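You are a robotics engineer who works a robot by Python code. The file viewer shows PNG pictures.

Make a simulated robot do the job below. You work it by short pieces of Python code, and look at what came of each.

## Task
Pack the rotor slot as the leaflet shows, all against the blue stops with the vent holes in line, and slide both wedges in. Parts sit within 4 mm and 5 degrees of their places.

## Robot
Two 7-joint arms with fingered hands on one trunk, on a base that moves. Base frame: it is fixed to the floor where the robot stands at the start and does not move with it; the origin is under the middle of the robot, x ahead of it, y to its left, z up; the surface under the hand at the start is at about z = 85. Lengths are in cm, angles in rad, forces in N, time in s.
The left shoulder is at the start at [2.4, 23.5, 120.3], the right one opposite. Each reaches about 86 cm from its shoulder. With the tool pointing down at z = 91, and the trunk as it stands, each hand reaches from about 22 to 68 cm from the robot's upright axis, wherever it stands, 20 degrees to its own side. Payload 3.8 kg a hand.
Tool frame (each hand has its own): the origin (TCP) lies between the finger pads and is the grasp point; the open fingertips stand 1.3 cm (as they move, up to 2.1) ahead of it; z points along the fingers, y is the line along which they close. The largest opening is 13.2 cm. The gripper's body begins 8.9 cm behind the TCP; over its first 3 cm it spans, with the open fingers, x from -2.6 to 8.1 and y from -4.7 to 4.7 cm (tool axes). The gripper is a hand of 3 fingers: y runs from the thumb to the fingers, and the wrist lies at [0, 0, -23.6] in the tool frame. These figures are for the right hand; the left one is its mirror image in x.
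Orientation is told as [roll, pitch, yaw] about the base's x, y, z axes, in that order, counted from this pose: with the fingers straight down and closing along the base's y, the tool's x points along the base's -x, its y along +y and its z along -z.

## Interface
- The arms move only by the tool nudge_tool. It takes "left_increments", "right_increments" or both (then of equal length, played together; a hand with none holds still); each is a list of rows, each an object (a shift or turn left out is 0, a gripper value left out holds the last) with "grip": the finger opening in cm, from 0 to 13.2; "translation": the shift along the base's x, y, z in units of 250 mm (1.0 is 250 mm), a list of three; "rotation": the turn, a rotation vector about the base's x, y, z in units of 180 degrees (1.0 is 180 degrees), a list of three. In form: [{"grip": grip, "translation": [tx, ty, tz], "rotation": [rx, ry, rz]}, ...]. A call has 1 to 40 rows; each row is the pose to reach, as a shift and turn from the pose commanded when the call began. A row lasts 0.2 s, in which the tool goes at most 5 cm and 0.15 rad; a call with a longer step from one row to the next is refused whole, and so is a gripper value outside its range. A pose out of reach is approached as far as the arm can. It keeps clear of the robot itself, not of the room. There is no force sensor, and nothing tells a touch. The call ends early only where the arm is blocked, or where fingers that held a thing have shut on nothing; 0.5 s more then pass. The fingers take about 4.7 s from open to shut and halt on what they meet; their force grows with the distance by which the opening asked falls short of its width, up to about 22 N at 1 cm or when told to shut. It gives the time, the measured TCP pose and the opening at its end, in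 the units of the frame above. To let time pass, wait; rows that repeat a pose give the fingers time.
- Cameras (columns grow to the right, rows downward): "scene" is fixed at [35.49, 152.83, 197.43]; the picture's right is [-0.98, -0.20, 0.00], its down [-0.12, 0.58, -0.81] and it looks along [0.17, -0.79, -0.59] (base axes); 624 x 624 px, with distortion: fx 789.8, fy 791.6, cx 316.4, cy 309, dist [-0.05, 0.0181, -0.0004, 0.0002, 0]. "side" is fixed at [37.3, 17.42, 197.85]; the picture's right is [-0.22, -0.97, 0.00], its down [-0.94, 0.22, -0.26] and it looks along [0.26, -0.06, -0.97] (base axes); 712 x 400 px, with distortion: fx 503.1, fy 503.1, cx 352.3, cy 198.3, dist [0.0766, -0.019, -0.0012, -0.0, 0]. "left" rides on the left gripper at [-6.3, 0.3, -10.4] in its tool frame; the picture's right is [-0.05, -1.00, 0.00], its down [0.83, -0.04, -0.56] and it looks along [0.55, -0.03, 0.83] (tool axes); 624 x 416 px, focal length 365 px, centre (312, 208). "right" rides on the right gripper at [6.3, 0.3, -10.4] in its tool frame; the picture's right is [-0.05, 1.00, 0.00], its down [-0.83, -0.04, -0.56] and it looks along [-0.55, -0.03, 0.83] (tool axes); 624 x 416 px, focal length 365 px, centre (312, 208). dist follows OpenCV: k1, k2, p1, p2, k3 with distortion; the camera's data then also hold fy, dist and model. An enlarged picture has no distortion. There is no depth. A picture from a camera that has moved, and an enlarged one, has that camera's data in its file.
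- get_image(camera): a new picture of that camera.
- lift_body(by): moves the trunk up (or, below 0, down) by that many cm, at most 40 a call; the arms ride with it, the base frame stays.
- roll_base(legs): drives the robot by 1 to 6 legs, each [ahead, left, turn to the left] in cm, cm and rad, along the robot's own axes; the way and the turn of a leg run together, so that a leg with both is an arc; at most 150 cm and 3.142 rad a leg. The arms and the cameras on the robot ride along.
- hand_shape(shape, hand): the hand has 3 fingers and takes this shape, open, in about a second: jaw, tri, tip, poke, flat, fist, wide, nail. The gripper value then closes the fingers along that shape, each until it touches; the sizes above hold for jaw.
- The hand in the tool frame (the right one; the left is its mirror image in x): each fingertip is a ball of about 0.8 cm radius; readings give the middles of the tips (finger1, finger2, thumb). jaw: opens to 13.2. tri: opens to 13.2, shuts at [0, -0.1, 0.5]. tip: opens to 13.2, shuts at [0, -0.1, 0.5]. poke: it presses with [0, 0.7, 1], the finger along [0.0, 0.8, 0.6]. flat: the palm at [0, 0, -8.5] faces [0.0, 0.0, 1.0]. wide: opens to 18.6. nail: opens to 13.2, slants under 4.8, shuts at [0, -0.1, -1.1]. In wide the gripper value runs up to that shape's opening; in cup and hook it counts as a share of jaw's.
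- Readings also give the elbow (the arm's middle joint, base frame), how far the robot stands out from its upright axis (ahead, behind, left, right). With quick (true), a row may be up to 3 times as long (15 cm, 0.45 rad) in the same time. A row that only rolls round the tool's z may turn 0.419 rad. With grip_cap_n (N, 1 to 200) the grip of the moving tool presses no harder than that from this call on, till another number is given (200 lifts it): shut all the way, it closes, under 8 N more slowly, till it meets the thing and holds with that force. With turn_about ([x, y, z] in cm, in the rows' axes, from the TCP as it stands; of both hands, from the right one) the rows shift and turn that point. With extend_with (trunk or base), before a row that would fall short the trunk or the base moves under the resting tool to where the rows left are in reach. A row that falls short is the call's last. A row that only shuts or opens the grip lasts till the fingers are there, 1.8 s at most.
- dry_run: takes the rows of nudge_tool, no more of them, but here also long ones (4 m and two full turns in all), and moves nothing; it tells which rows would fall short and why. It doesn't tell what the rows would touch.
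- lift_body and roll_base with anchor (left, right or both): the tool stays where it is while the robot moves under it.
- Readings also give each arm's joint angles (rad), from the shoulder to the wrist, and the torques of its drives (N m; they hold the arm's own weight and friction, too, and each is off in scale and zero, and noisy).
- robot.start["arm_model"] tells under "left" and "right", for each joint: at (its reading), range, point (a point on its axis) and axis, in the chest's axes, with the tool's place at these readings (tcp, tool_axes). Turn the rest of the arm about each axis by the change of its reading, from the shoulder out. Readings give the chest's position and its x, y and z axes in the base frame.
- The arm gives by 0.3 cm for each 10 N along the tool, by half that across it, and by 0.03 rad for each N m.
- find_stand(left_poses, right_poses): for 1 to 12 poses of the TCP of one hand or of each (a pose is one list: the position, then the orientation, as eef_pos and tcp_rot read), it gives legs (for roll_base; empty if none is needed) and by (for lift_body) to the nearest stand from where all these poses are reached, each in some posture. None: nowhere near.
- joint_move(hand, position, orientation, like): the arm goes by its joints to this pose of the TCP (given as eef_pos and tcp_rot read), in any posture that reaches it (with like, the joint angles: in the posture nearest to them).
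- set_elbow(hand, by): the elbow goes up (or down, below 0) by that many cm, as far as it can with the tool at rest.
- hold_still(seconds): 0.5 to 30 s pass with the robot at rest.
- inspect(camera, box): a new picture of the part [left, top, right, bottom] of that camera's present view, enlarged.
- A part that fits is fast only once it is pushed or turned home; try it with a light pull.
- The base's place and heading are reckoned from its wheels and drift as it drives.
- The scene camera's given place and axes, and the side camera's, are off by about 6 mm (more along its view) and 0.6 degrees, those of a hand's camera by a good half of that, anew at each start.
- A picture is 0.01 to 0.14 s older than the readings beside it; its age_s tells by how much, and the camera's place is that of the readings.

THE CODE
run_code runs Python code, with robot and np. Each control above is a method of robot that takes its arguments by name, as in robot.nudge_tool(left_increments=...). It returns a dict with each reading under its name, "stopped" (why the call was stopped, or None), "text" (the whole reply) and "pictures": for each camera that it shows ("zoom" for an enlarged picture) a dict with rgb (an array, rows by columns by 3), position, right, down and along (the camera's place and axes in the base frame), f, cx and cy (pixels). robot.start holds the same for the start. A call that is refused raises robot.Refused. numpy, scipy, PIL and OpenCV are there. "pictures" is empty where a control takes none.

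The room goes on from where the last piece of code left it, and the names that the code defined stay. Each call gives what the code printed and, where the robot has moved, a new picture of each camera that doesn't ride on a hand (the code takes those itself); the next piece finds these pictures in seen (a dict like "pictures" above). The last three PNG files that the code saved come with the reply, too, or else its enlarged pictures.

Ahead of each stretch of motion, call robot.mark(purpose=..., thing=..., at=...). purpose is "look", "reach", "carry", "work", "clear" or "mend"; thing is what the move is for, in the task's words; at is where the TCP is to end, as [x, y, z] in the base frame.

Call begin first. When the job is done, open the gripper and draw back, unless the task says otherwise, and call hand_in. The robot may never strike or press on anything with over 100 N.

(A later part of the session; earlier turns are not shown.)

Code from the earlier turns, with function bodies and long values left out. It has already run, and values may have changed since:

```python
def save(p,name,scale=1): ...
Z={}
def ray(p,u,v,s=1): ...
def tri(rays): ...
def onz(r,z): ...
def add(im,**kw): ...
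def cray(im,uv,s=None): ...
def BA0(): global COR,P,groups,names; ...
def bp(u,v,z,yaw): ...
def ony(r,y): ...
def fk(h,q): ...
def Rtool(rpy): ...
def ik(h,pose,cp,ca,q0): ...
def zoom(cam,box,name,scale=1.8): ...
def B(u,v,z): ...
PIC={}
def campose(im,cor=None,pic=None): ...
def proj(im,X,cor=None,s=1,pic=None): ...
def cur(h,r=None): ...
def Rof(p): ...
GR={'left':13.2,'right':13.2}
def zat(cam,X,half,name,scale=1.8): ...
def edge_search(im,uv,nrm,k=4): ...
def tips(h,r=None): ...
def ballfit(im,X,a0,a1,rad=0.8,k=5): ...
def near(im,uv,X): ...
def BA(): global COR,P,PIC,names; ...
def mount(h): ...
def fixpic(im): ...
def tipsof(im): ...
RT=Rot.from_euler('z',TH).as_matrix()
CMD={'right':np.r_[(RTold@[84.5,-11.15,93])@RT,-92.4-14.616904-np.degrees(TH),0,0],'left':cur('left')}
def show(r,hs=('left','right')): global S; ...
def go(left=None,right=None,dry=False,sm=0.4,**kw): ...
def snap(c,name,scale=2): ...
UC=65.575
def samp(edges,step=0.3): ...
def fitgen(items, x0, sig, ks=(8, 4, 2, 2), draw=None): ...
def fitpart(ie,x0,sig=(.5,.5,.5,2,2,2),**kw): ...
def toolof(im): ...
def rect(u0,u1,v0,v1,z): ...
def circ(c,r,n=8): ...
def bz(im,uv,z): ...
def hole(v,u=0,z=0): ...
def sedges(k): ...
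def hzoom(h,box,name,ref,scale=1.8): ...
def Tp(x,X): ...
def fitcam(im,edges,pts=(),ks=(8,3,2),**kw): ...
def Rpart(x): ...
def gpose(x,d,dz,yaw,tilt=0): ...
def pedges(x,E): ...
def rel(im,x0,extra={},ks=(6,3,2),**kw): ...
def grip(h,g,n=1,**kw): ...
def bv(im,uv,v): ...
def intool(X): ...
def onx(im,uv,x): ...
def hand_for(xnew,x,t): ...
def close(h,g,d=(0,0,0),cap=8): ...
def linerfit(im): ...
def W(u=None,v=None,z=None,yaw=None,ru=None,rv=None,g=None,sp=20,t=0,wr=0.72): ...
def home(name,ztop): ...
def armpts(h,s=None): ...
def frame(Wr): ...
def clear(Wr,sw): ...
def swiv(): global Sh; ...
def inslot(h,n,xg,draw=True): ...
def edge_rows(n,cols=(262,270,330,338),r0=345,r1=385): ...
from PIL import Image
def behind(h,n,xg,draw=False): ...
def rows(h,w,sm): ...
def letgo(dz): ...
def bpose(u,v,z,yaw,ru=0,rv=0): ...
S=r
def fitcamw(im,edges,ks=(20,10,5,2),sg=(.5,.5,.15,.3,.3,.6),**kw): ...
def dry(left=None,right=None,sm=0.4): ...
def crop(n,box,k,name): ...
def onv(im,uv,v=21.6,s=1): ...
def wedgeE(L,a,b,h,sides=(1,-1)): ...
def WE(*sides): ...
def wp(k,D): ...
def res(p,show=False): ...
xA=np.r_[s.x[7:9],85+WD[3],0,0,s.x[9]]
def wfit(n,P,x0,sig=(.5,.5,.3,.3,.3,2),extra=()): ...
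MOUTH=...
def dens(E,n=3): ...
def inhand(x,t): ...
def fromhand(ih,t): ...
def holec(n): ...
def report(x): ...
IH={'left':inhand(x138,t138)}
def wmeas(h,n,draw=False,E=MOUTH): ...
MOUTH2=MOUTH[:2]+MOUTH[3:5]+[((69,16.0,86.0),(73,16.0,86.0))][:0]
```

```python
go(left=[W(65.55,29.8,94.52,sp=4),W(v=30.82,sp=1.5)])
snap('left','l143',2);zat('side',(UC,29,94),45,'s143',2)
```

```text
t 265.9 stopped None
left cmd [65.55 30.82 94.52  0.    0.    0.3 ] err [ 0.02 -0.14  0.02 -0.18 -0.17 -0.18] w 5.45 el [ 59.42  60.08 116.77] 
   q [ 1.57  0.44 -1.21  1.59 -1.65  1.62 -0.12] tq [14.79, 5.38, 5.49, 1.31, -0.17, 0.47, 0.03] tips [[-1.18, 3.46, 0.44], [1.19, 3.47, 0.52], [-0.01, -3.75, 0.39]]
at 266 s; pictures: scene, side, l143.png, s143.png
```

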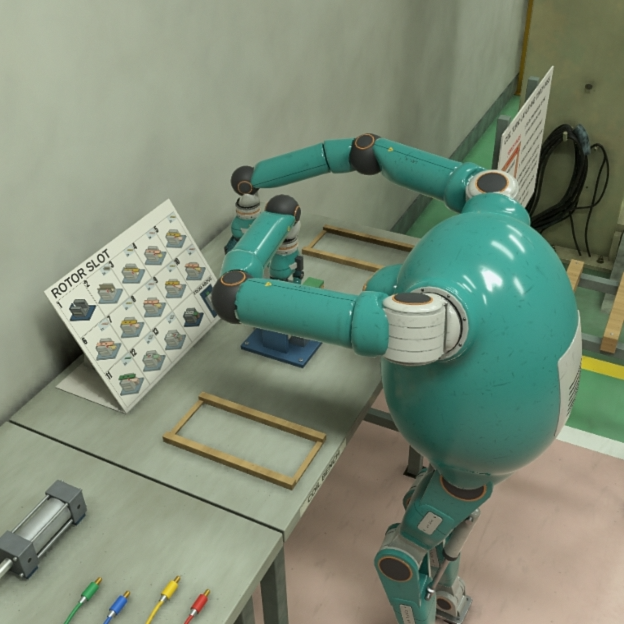

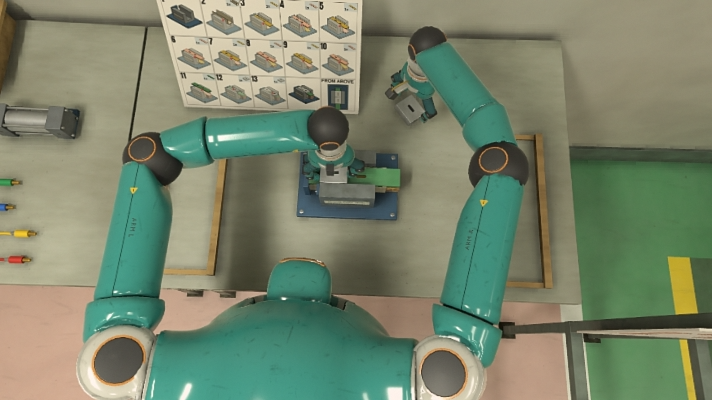

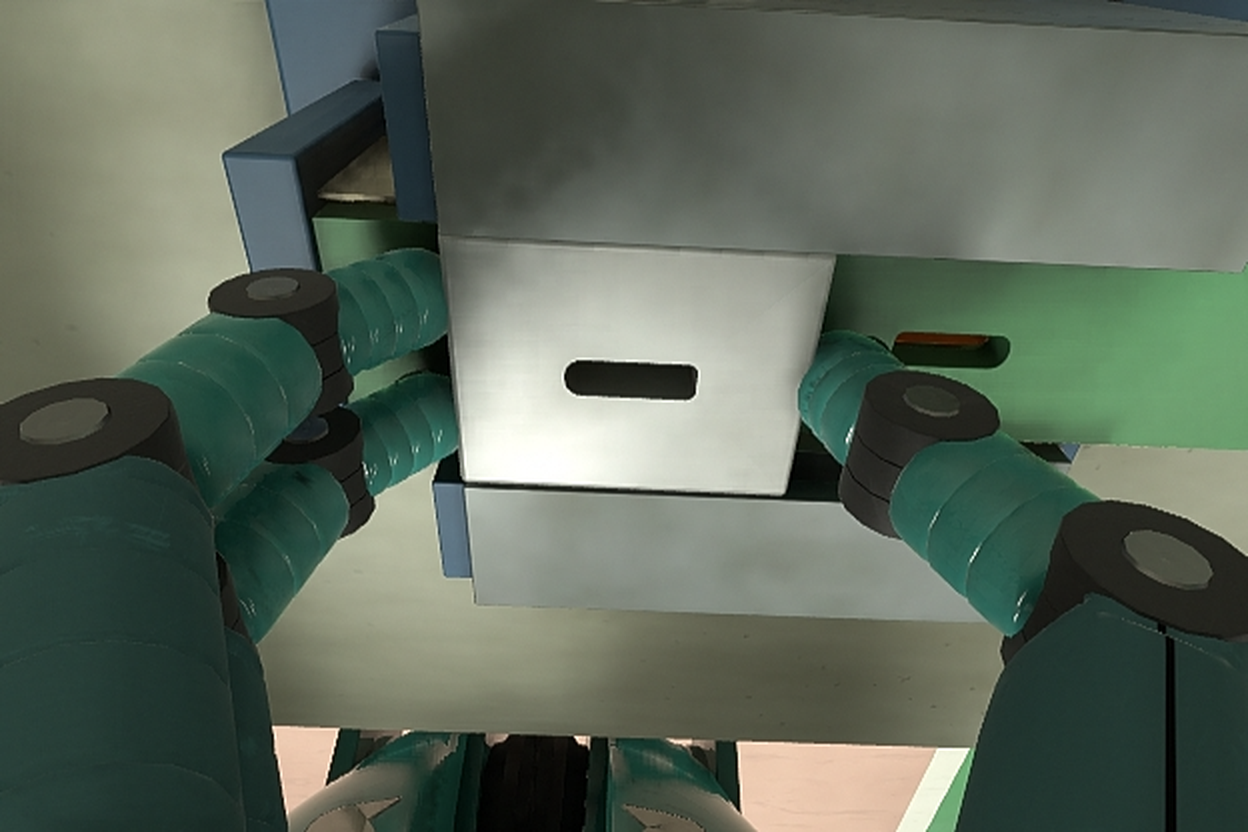

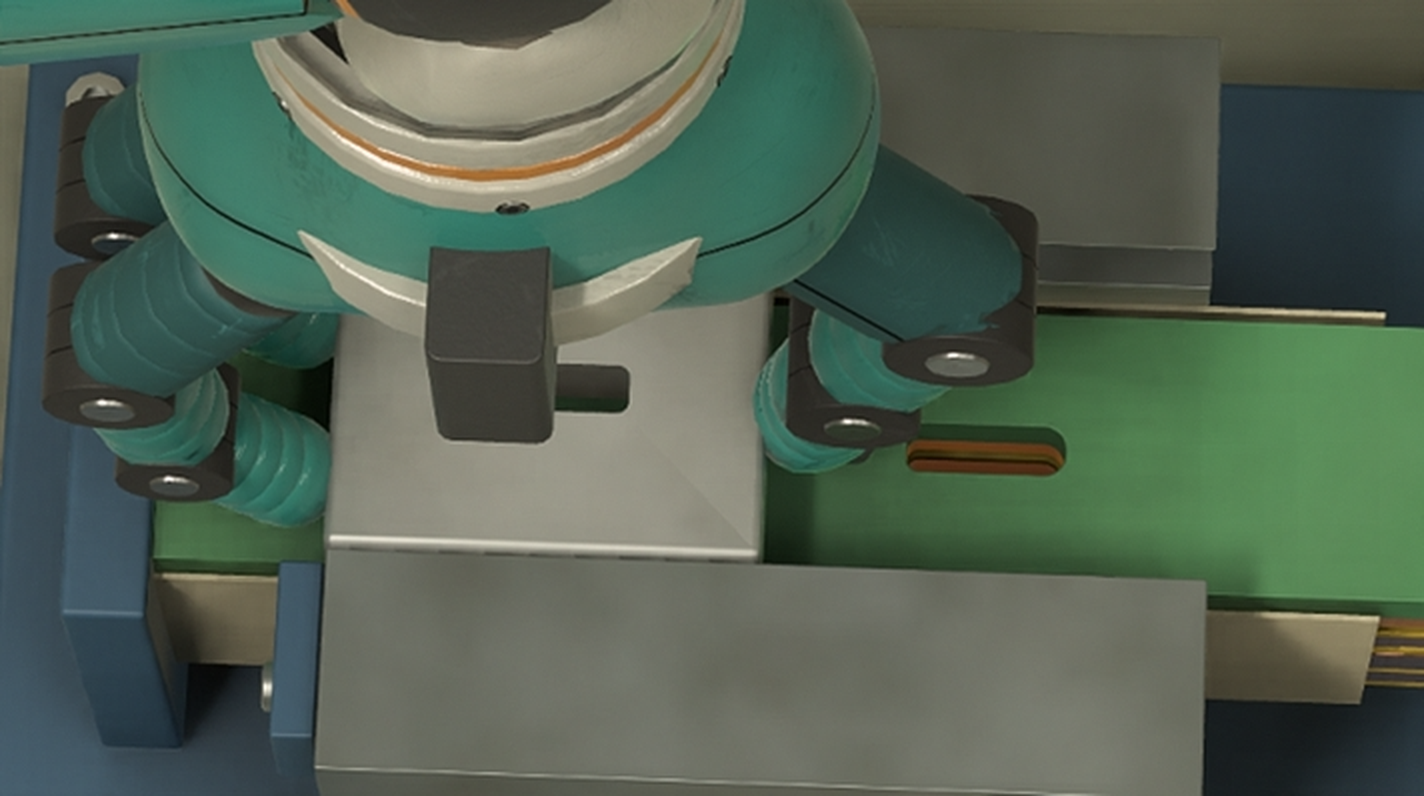

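```python
PIC['l143']=np.zeros(6);print('stop top',onv('l143',(295,157),36.14,2))
robot.mark(purpose='clear',thing='wedge 1',at=B(56,56,102))
r=robot.nudge_tool(left_increments=[{'grip':6.7}]);GR['left']=6.7;show(r,['left'])
assert r['left_gripper_width']>6.3
LW=[W(65.55,30.7,98,0,0,0,sp=9),W(62,40,101.5,0,g=8.0),W(55,57,102,0)]
RW=[W(85.3,13.15,87.7,-53.2,0,-.2,sp=3),W(z=86.55,sp=2)]
dry(left=LW,right=RW);go(left=LW,right=RW)
zat('side',(UC,26,93),60,'s144',2);snap('right','r144',0);hzoom('right',[150,50,465,260],'r144z','r144',2)
```

```text
stop top [68.49 36.14 92.87]
t 267.1 stopped None
left cmd [65.55 30.82 94.52  0.    0.    0.3 ] err [ 0.03 -0.1  -0.01 -0.18 -0.06 -0.19] w 6.71 el [ 59.42  60.08 116.77] 
   q [ 1.57  0.44 -1.21  1.59 -1.65  1.62 -0.12] tq [14.75, 4.65, 5.83, 1.5, -0.05, -0.11, 0.06] tips [[-1.24, 4.16, 0.49], [1.19, 4.09, 0.51], [0.01, -4.28, 0.4]]
12 every row is in reach
t 269.9 stopped None
left cmd [ 55.  57. 102.   0.   0.   0.] err [-0.04  0.02 -0.1  -0.18 -0.17  0.12] w 7.83 el [ 45.08  85.15 122.16] 
   q [ 1.32  1.35 -0.89  2.37 -1.36  1.66 -0.24] tq [8.74, 6.0, 4.67, 0.49, -0.11, -0.05, 0.15] tips [[-1.18, 4.8, 0.56], [1.1, 4.79, 0.52], [0.05, -4.85, 0.45]]
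right cmd [ 85.3   13.15  86.55 -53.2    0.    -0.2 ] err [ 0.05 -0.16 -0.15  0.31  0.3  -0.01] w 7.25 el [ 58.28   3.24 118.76] 
   q [ 1.6   0.66 -1.72  0.84  1.91 -1.24 -0.21] tq [20.01, 6.21, 4.05, -0.61, 0.03, 0.04, 0.24] tips [[1.17, 4.44, 0.42], [-1.18, 4.38, 0.67], [0.06, -4.63, 0.44]]
at 270 s; pictures: scene, side, s144.png, r144z.png
```

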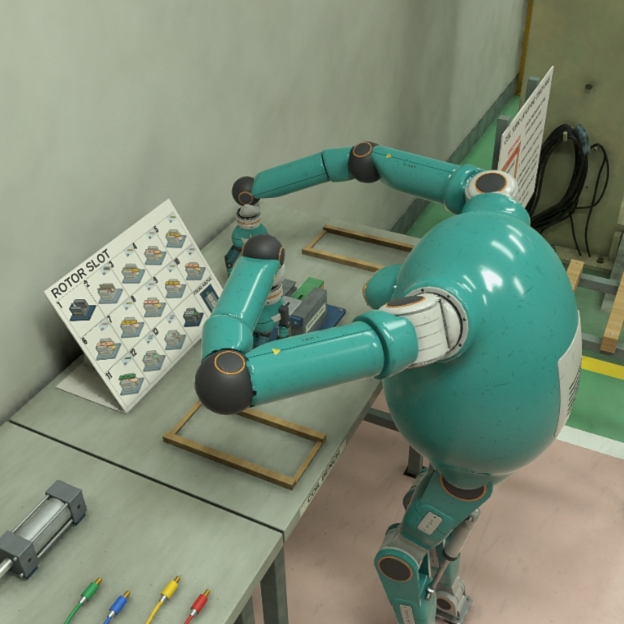

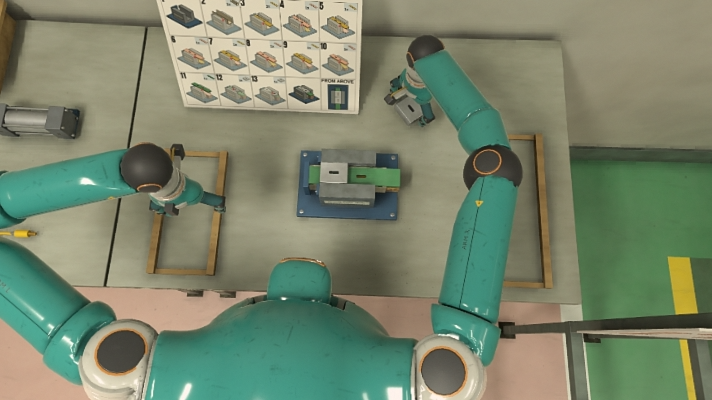

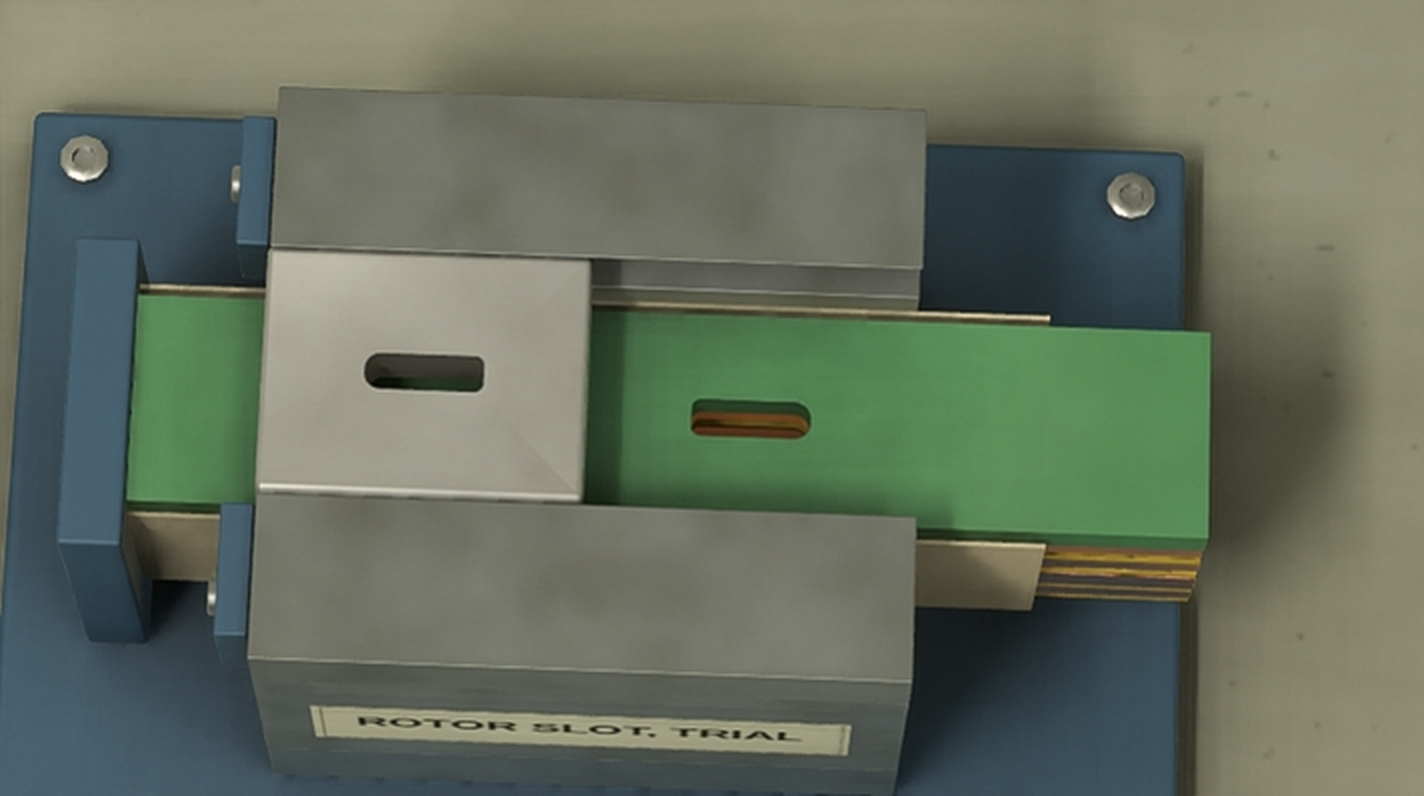

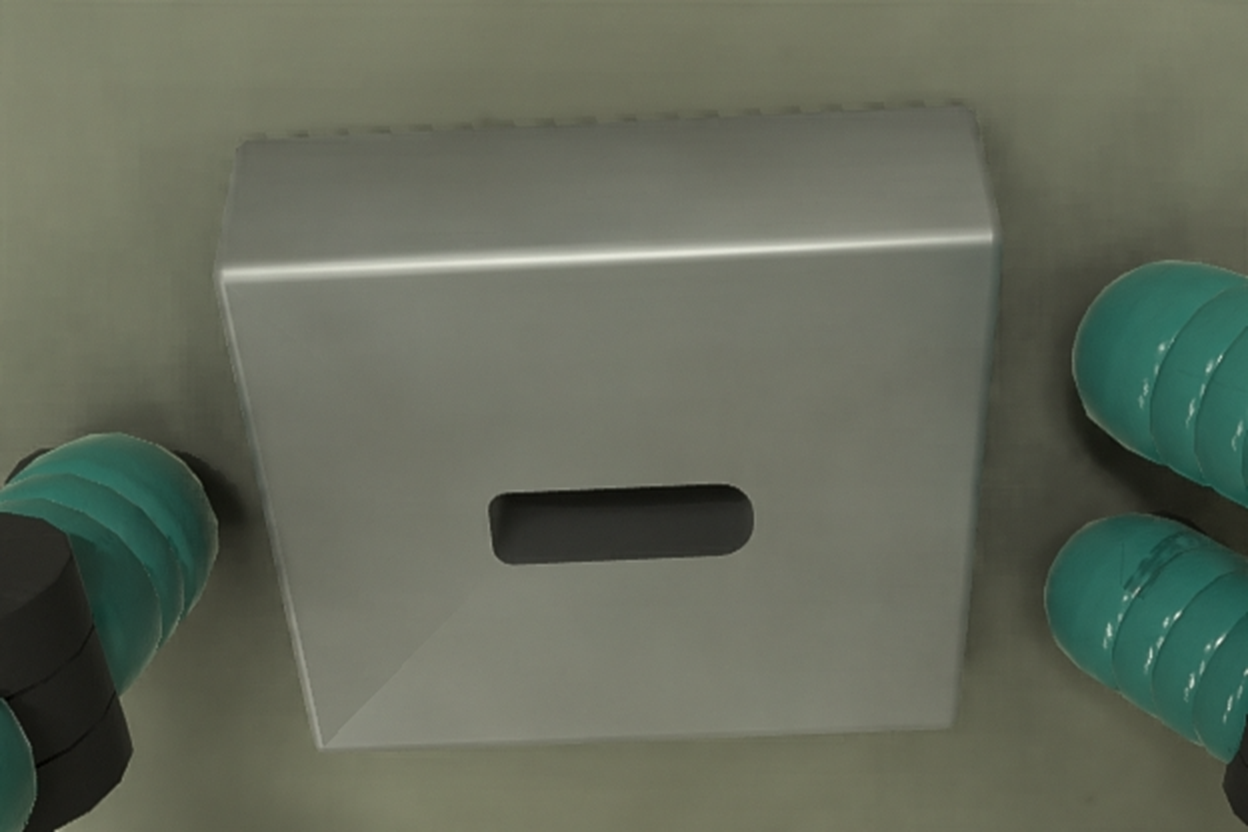

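```python
P144=[(('t',-1,-1),(214,276)),(('t',-1,1),(1000,235)),(('t',1,1),(956,728)),(('t',1,-1),(316,751)),(('b',-1,-1),(239,140)),(('b',-1,1),(974,104)),(('h',0,-1),(491,529)),(('h',0,1),(754,519)),(('h',-1,0),(620,488)),(('h',1,0),(623,560))]
PIC['r144z']=PIC['r136z'];t=toolof('r144z');x=wfit('r144z',P144,xA.copy());o=(t[:3]-x[:3])@Rpart(x);print(t,o)
assert np.abs(o).max()<.35
d=Rpart(x)@(np.array([0,.05,.04])-o);print(d)
robot.mark(purpose='reach',thing='wedge 2',at=B(*(CMD['right'][:3]+d)))
close('right',4.4,d=d if np.abs(d).max()>.08 else (0,0,0),cap=18)
assert 5.2<S['right_gripper_width']<5.9
robot.mark(purpose='carry',thing='wedge 2',at=B(65.58,18.3,94.6))
go(right=[W(z=88.5,sp=5)])
snap('right','r145',0);hzoom('right',[150,50,465,260],'r145z','r145',2)
```

```text
wedge [ 85.2   13.03  86.37   0.05   0.07 -52.95] sd [0.01 0.01 0.02 0.26 0.25 0.16] res [-0.0, -3.0, 1.0, 1.0, -0.0, -1.0, 2.0, 1.0, -0.0, -0.0, -2.0, -0.0, -1.0, 1.0, -0.0, 0.0, -1.0, -0.0, 1.0, 1.0]
[ 85.27  13.02  86.43 -52.72   0.16  -0.15] [0.05 0.06 0.06]
[-0.04  0.04 -0.02]
t 271.0 stopped None
right cmd [ 85.3   13.15  86.55 -53.2    0.    -0.2 ] err [ 0.05 -0.15 -0.16  0.31  0.3  -0.01] w 5.43 el [ 58.28   3.24 118.76] 
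   q [ 1.6   0.66 -1.72  0.84  1.91 -1.24 -0.21] tq [19.92, 6.79, 4.23, -1.18, 0.08, 0.08, 0.21] tips [[1.15, 3.58, 0.56], [-1.18, 3.59, 0.55], [0.0, -3.63, 0.47]]
t 272.1 stopped None
right cmd [ 85.3   13.15  88.5  -53.2    0.    -0.2 ] err [-0.04 -0.02  0.02  0.42  0.38 -0.02] w 5.41 el [ 58.3    2.64 119.95] 
   q [ 1.63  0.69 -1.71  0.87  1.9  -1.26 -0.19] tq [19.94, 6.77, 4.46, -1.08, 0.06, -0.07, 0.21] tips [[1.17, 3.46, 0.58], [-1.17, 3.43, 0.53], [0.0, -3.63, 0.47]]
at 272 s; pictures: scene, side, r145z.png
```

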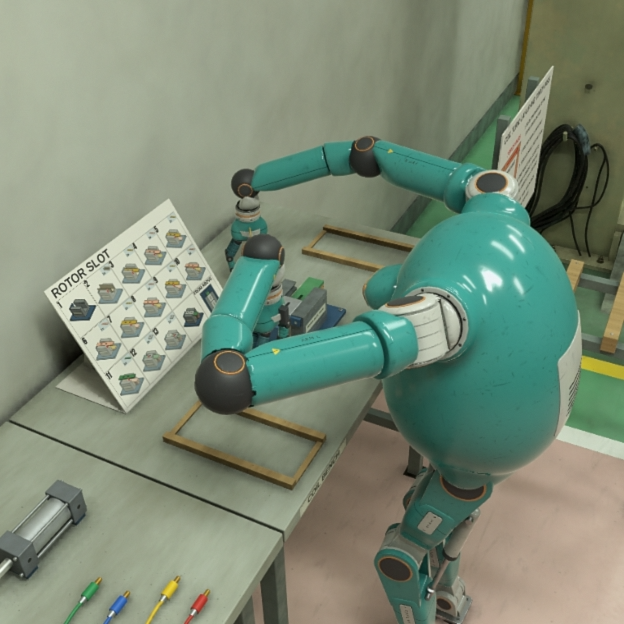

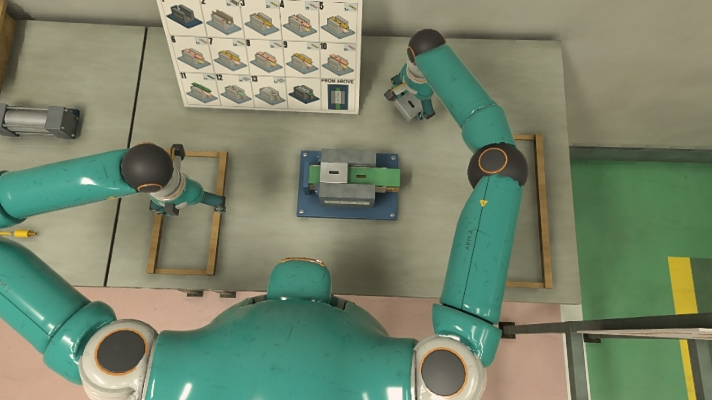

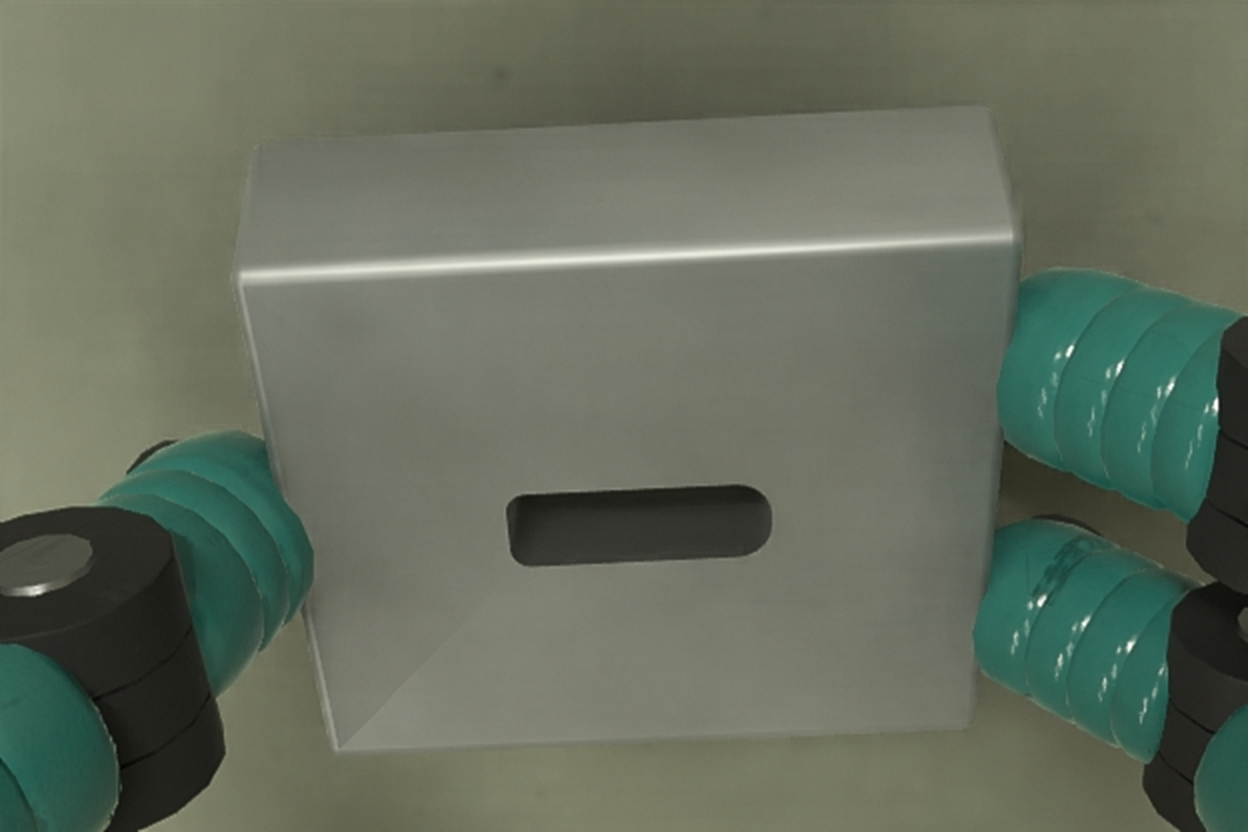

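```python
P145=[(('t',-1,-1),(232,278)),(('t',-1,1),(1020,236)),(('t',1,1),(972,728)),(('t',1,-1),(331,753)),(('b',-1,-1),(255,142)),(('b',-1,1),(991,104)),(('h',0,-1),(508,531)),(('h',0,1),(772,520)),(('h',-1,0),(638,489)),(('h',1,0),(641,561))]
PIC['r145z']=PIC['r136z'];t145=toolof('r145z');x145=wfit('r145z',P145,np.r_[t145[:3],0.05,0.05,-52.9]);print(t145,(t145[:3]-x145[:3])@Rpart(x145),holec('r145z'))
IH['right']=inhand(x145,t145)
p=hand_for(np.array([UC,16.3,94.9,0,0,0]),x145,t145)-np.array([-.03,0.05,-.05,.25,.1,0]);print(p)
RW=[W(81,13,95,-42,sp=14),W(68.5,14.8,96.5,-6,sp=16),W(p[0],15.6,95.7,*p[3:],sp=10),W(*p,sp=4)]
dry(right=RW+[W(v=26,z=94.5,ru=13)]);go(right=RW)
MOUTHR=[tuple((2*UC-q[0],q[1],q[2]) for q in e) for e in MOUTH2]
t,x,C=wmeas('right','146',True,MOUTHR)
```

```text
wedge [ 85.35  13.24  88.46   0.     0.16 -52.83] sd [0.01 0.01 0.02 0.26 0.25 0.16] res [-0.0, -3.0, 1.0, 0.0, -0.0, -0.0, 3.0, 1.0, 0.0, -1.0, -1.0, 0.0, -1.0, 1.0, -1.0, 0.0, -1.0, -0.0, 0.0, 1.0]
[ 85.3   13.15  88.5  -52.7    0.2   -0.16] [ 0.04 -0.09  0.04] [318.45 262.09  67.62]
[65.65 16.16 94.99 -0.12  0.14 -0.1 ]
15 every row is in reach
t 274.8 stopped None
right cmd [65.65 16.16 94.99 -0.12  0.14 -0.1 ] err [-0.09  0.06  0.15 -0.01  0.26  0.04] w 5.41 el [ 51.19  -8.16 128.87] 
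   q [ 1.82  1.15 -1.73  1.99  1.75 -1.2  -0.43] tq [14.8, 3.55, 5.7, -0.6, 0.14, 0.0, 0.22] tips [[1.17, 3.46, 0.58], [-1.17, 3.43, 0.53], [0.0, -3.63, 0.47]]
 fit [('r146', 95, 0.07, 0.95)] sd [0.04 0.06 0.06 0.27 0.22 0.12]
r146 pic [ 0.01  0.08 -0.02  0.04  0.01  0.14] tool [65.58 16.2  94.99  0.    0.44  0.04] -cmd [-0.07  0.04 -0.    0.12  0.3   0.14]
wedge [65.54 16.29 94.95  0.2   0.14 -0.13] front v [19.24 19.25] du -0.034 h(far,near) [0.55 0.56]
hole in hand [298.77 262.14  67.41]
 fit [('s146', 23, 0.76, 0.52)] sd [0.01 0.02 0.   0.01 0.01 0.01]
side says du,dv [-0.06 -0.05]
at 275 s; pictures: scene, side, ov_r146.png, ov_s146.png
```

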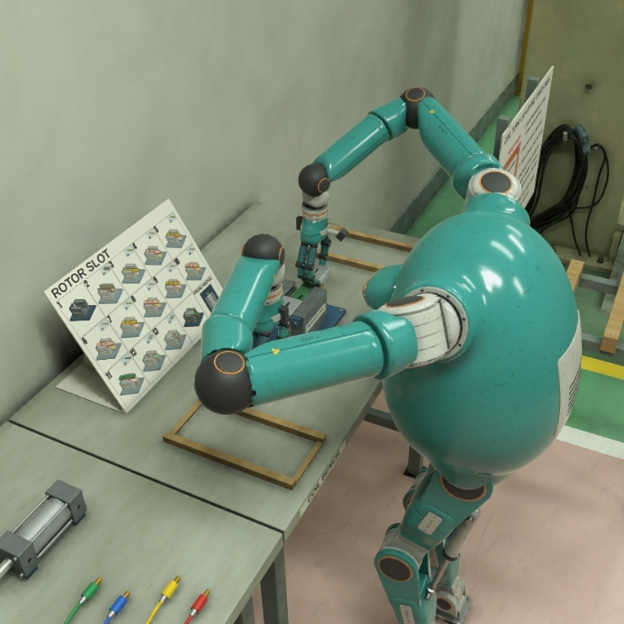

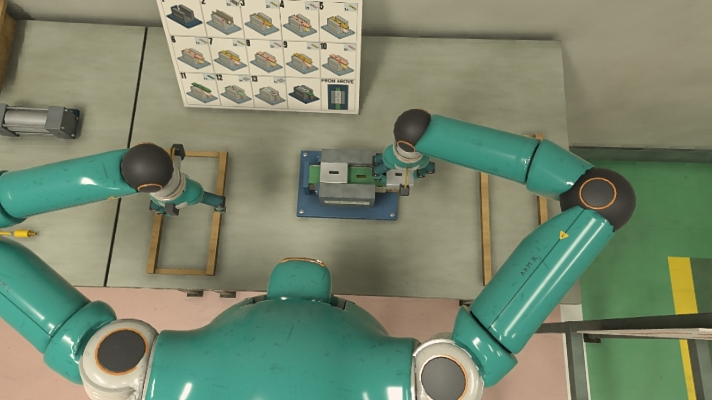

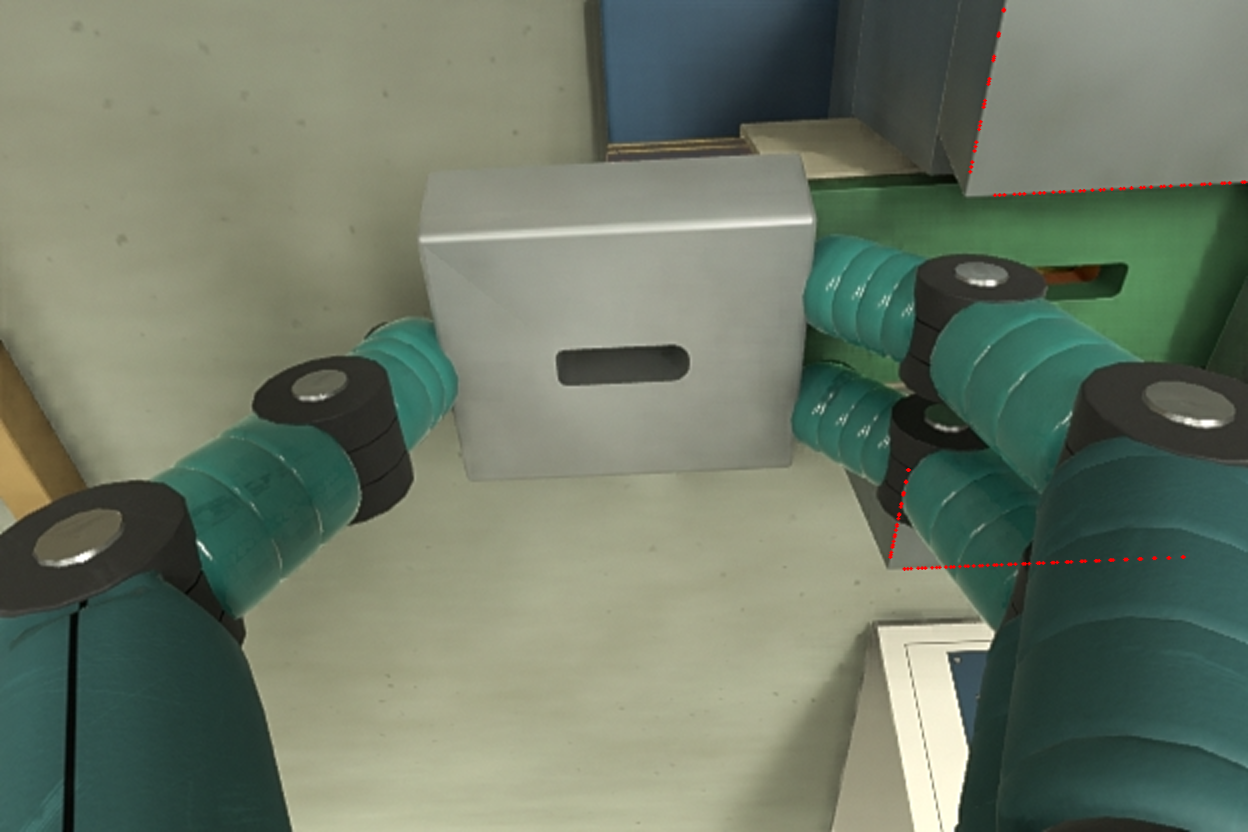

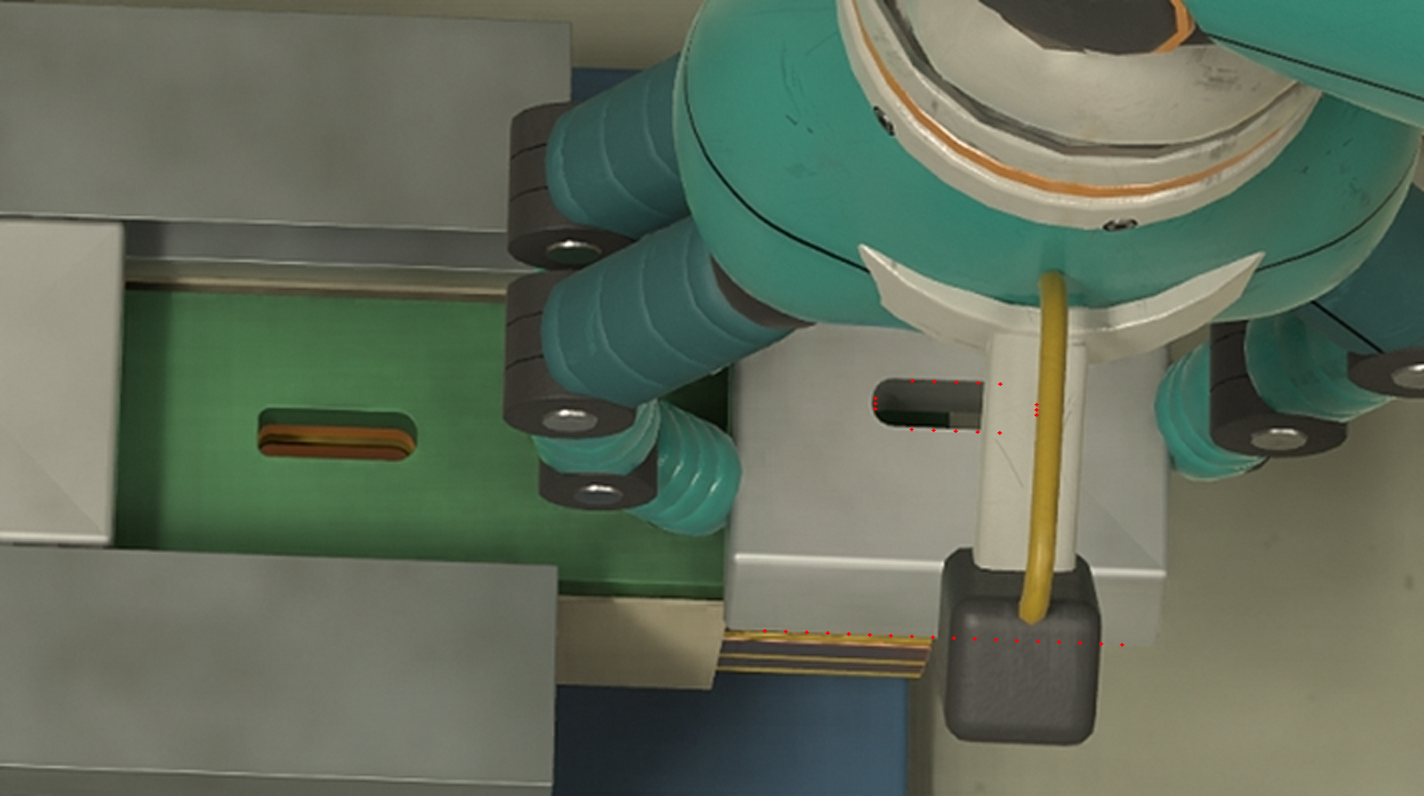

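```python
go(right=[W(65.70,17.2,94.58,0,0,-0.2,sp=3),W(65.70,18.28,94.54,sp=2.5)])
t,x,C=wmeas('right','147',True,MOUTHR)
hzoom('right',[355,45,445,125],'r147c','r147',2);hzoom('right',[350,210,470,300],'r147d','r147',0)
```

```text
t 276.7 stopped None
right cmd [65.7  18.28 94.54  0.    0.   -0.2 ] err [ 0.05 -0.01 -0.03 -0.24 -0.    0.14] w 5.41 el [ 52.78  -6.65 128.31] 
   q [ 1.82  1.08 -1.72  1.97  1.74 -1.2  -0.38] tq [14.91, 4.79, 5.89, -0.17, -0.01, 0.01, 0.22] tips [[1.17, 3.46, 0.58], [-1.17, 3.43, 0.53], [0.0, -3.63, 0.47]]
 fit [('r147', 138, 0.12, 0.97)] sd [0.03 0.05 0.06 0.25 0.23 0.09]
r147 pic [ 0.05  0.04  0.04 -0.06  0.04  0.14] tool [65.74 18.38 94.51 -0.1  -0.05 -0.07] -cmd [ 0.04  0.1  -0.03 -0.1  -0.05  0.13]
wedge [65.7  18.46 94.47 -0.29  0.03 -0.23] front v [21.4  21.42] du 0.133 h(far,near) [0.06 0.06]
hole in hand [298.76 262.17  67.48]
 fit [('s147', 20, 0.23, 0.55)] sd [0.01 0.02 0.   0.01 0.01 0.01]
side says du,dv [-0.05 -0.  ]
at 277 s; pictures: scene, side, ov_r147.png, ov_s147.png, r147c.png
```

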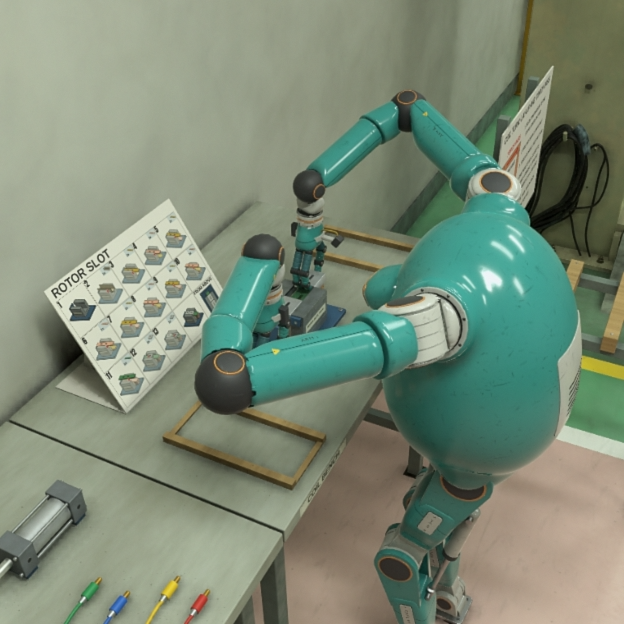

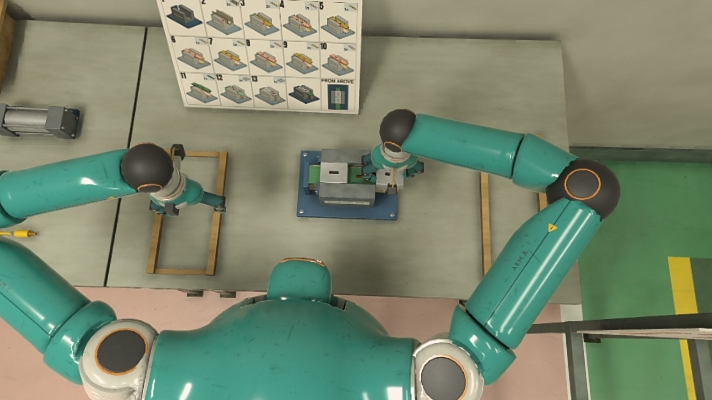

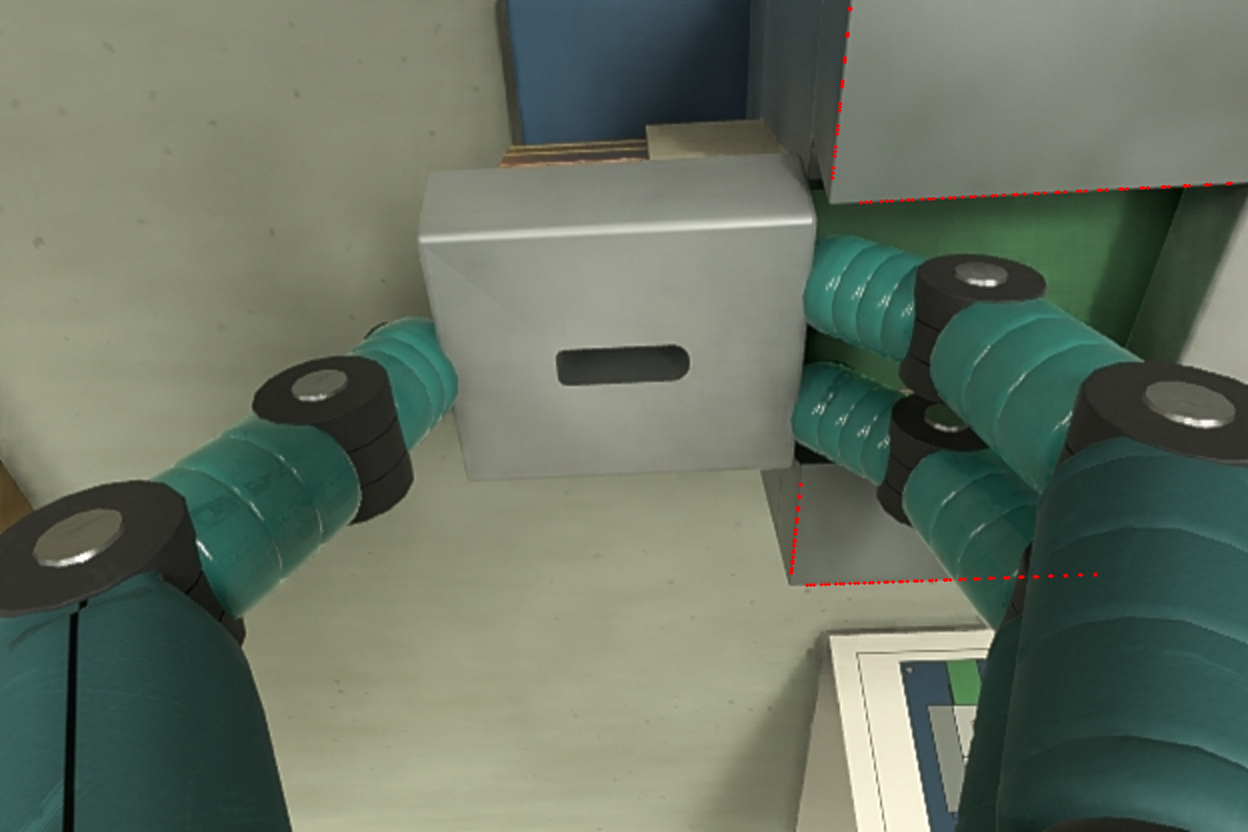

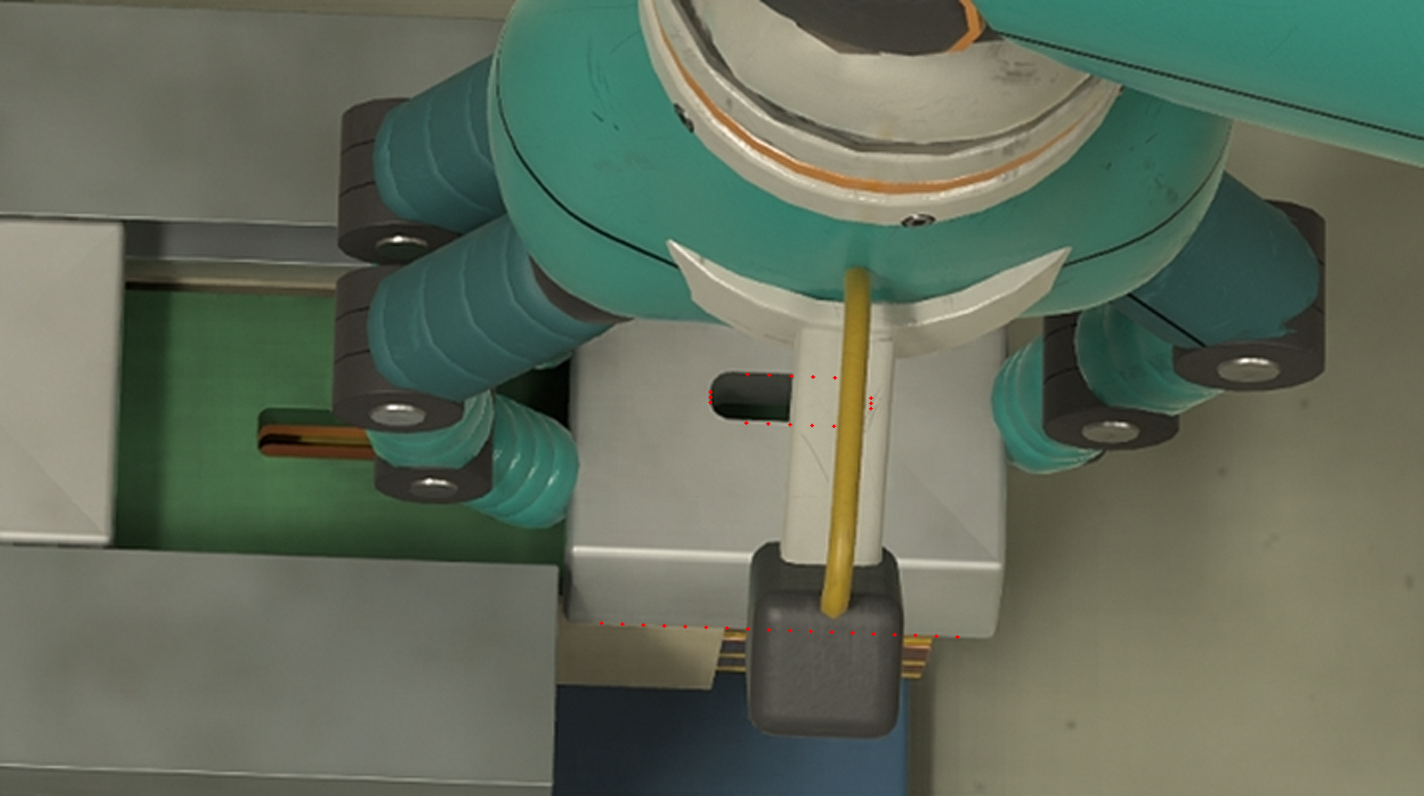

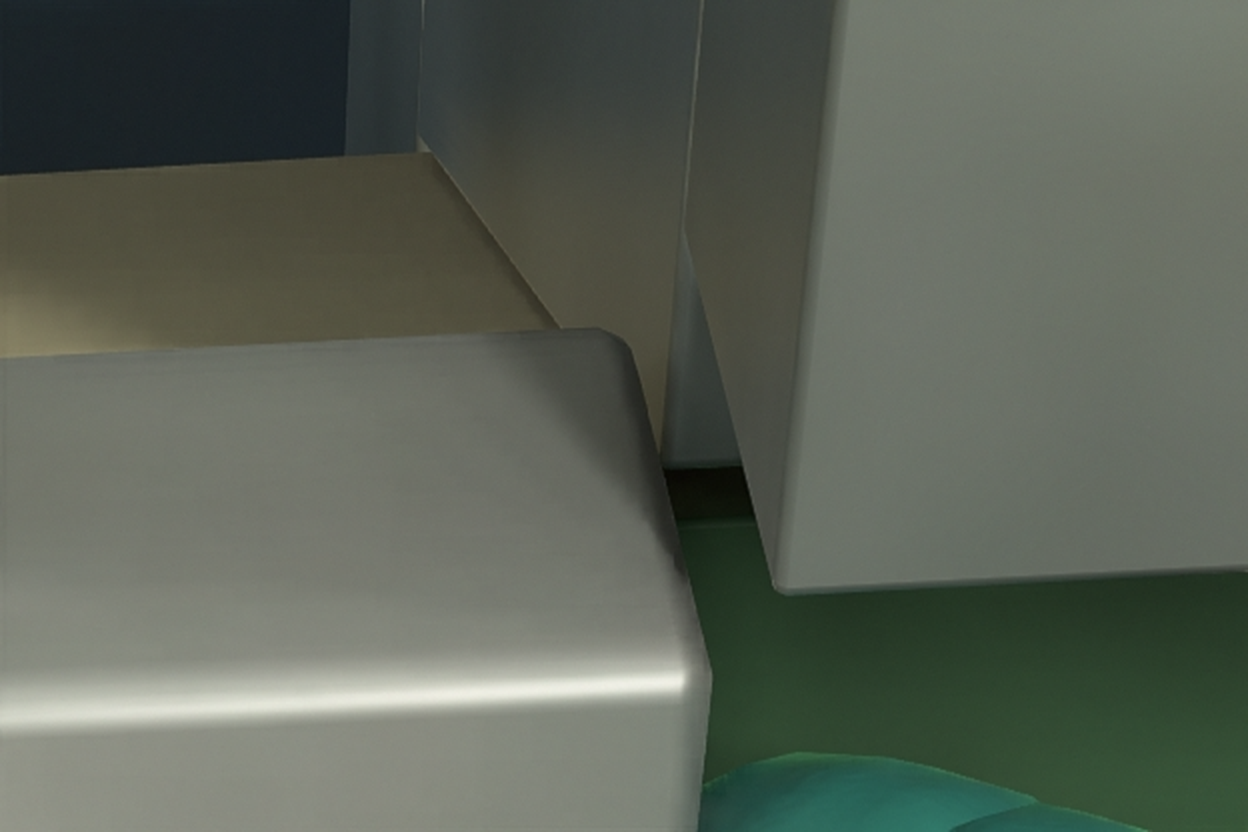

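```python
def cr(n,box,k=8,flip=False):
    im=Image.fromarray(Z[n]['rgb']).crop(box).resize(((box[2]-box[0])*k,(box[3]-box[1])*k),Image.BICUBIC);a=np.array(im);return a
Image.fromarray(np.hstack([cr('l140z',(105,355,165,400)),cr('l141z',(105,355,165,400)),cr('r147z',(440,340,500,385))])).save('c1.png')
save(Z['r147d'],'r147d.png',2)
FAR=[((67.975,21.7,94.435),(67.975,22.4,94.435))]
for n in('r147d','r147c','r147z'): PIC[n]=np.zeros(6)
E=dens(MOUTHR,3)+dens(FAR,5)+dens([((60.5,21.6,93.0),(63.2,21.6,93.0))],3)
mk=lambda im:(lambda x,X:proj(im,X@RT.T,None,1,{im:np.r_[x[:3],np.radians(x[3:])]}))
x0=np.r_[PIC['r147'][:3],np.degrees(PIC['r147'][3:])]
xx=fitgen([(n,E,mk(n)) for n in('r147','r147d','r147c')],x0,np.array([.15,.15,.15,.2,.2,.3]),ks=(4,2,2));PIC['r147']=np.r_[xx[:3],np.radians(xx[3:])];t=toolof('r147');print(xx,t);report(fromhand(IH['right'],t))
```

```text
fit [('r147', 164, 0.29, 0.87), ('r147d', 72, 0.26, 0.74), ('r147c', 29, 0.14, 0.93)] sd [0.02 0.03 0.04 0.12 0.15 0.05]
[0.06 0.01 0.01 0.06 0.06 0.27] [65.76 18.39 94.48  0.03  0.06 -0.02]
wedge [65.71 18.48 94.44 -0.18  0.08 -0.1 ] front v [21.42 21.43] du 0.14 h(far,near) [0.03 0.04]
at 277 s; pictures: c1.png, r147d.png
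```

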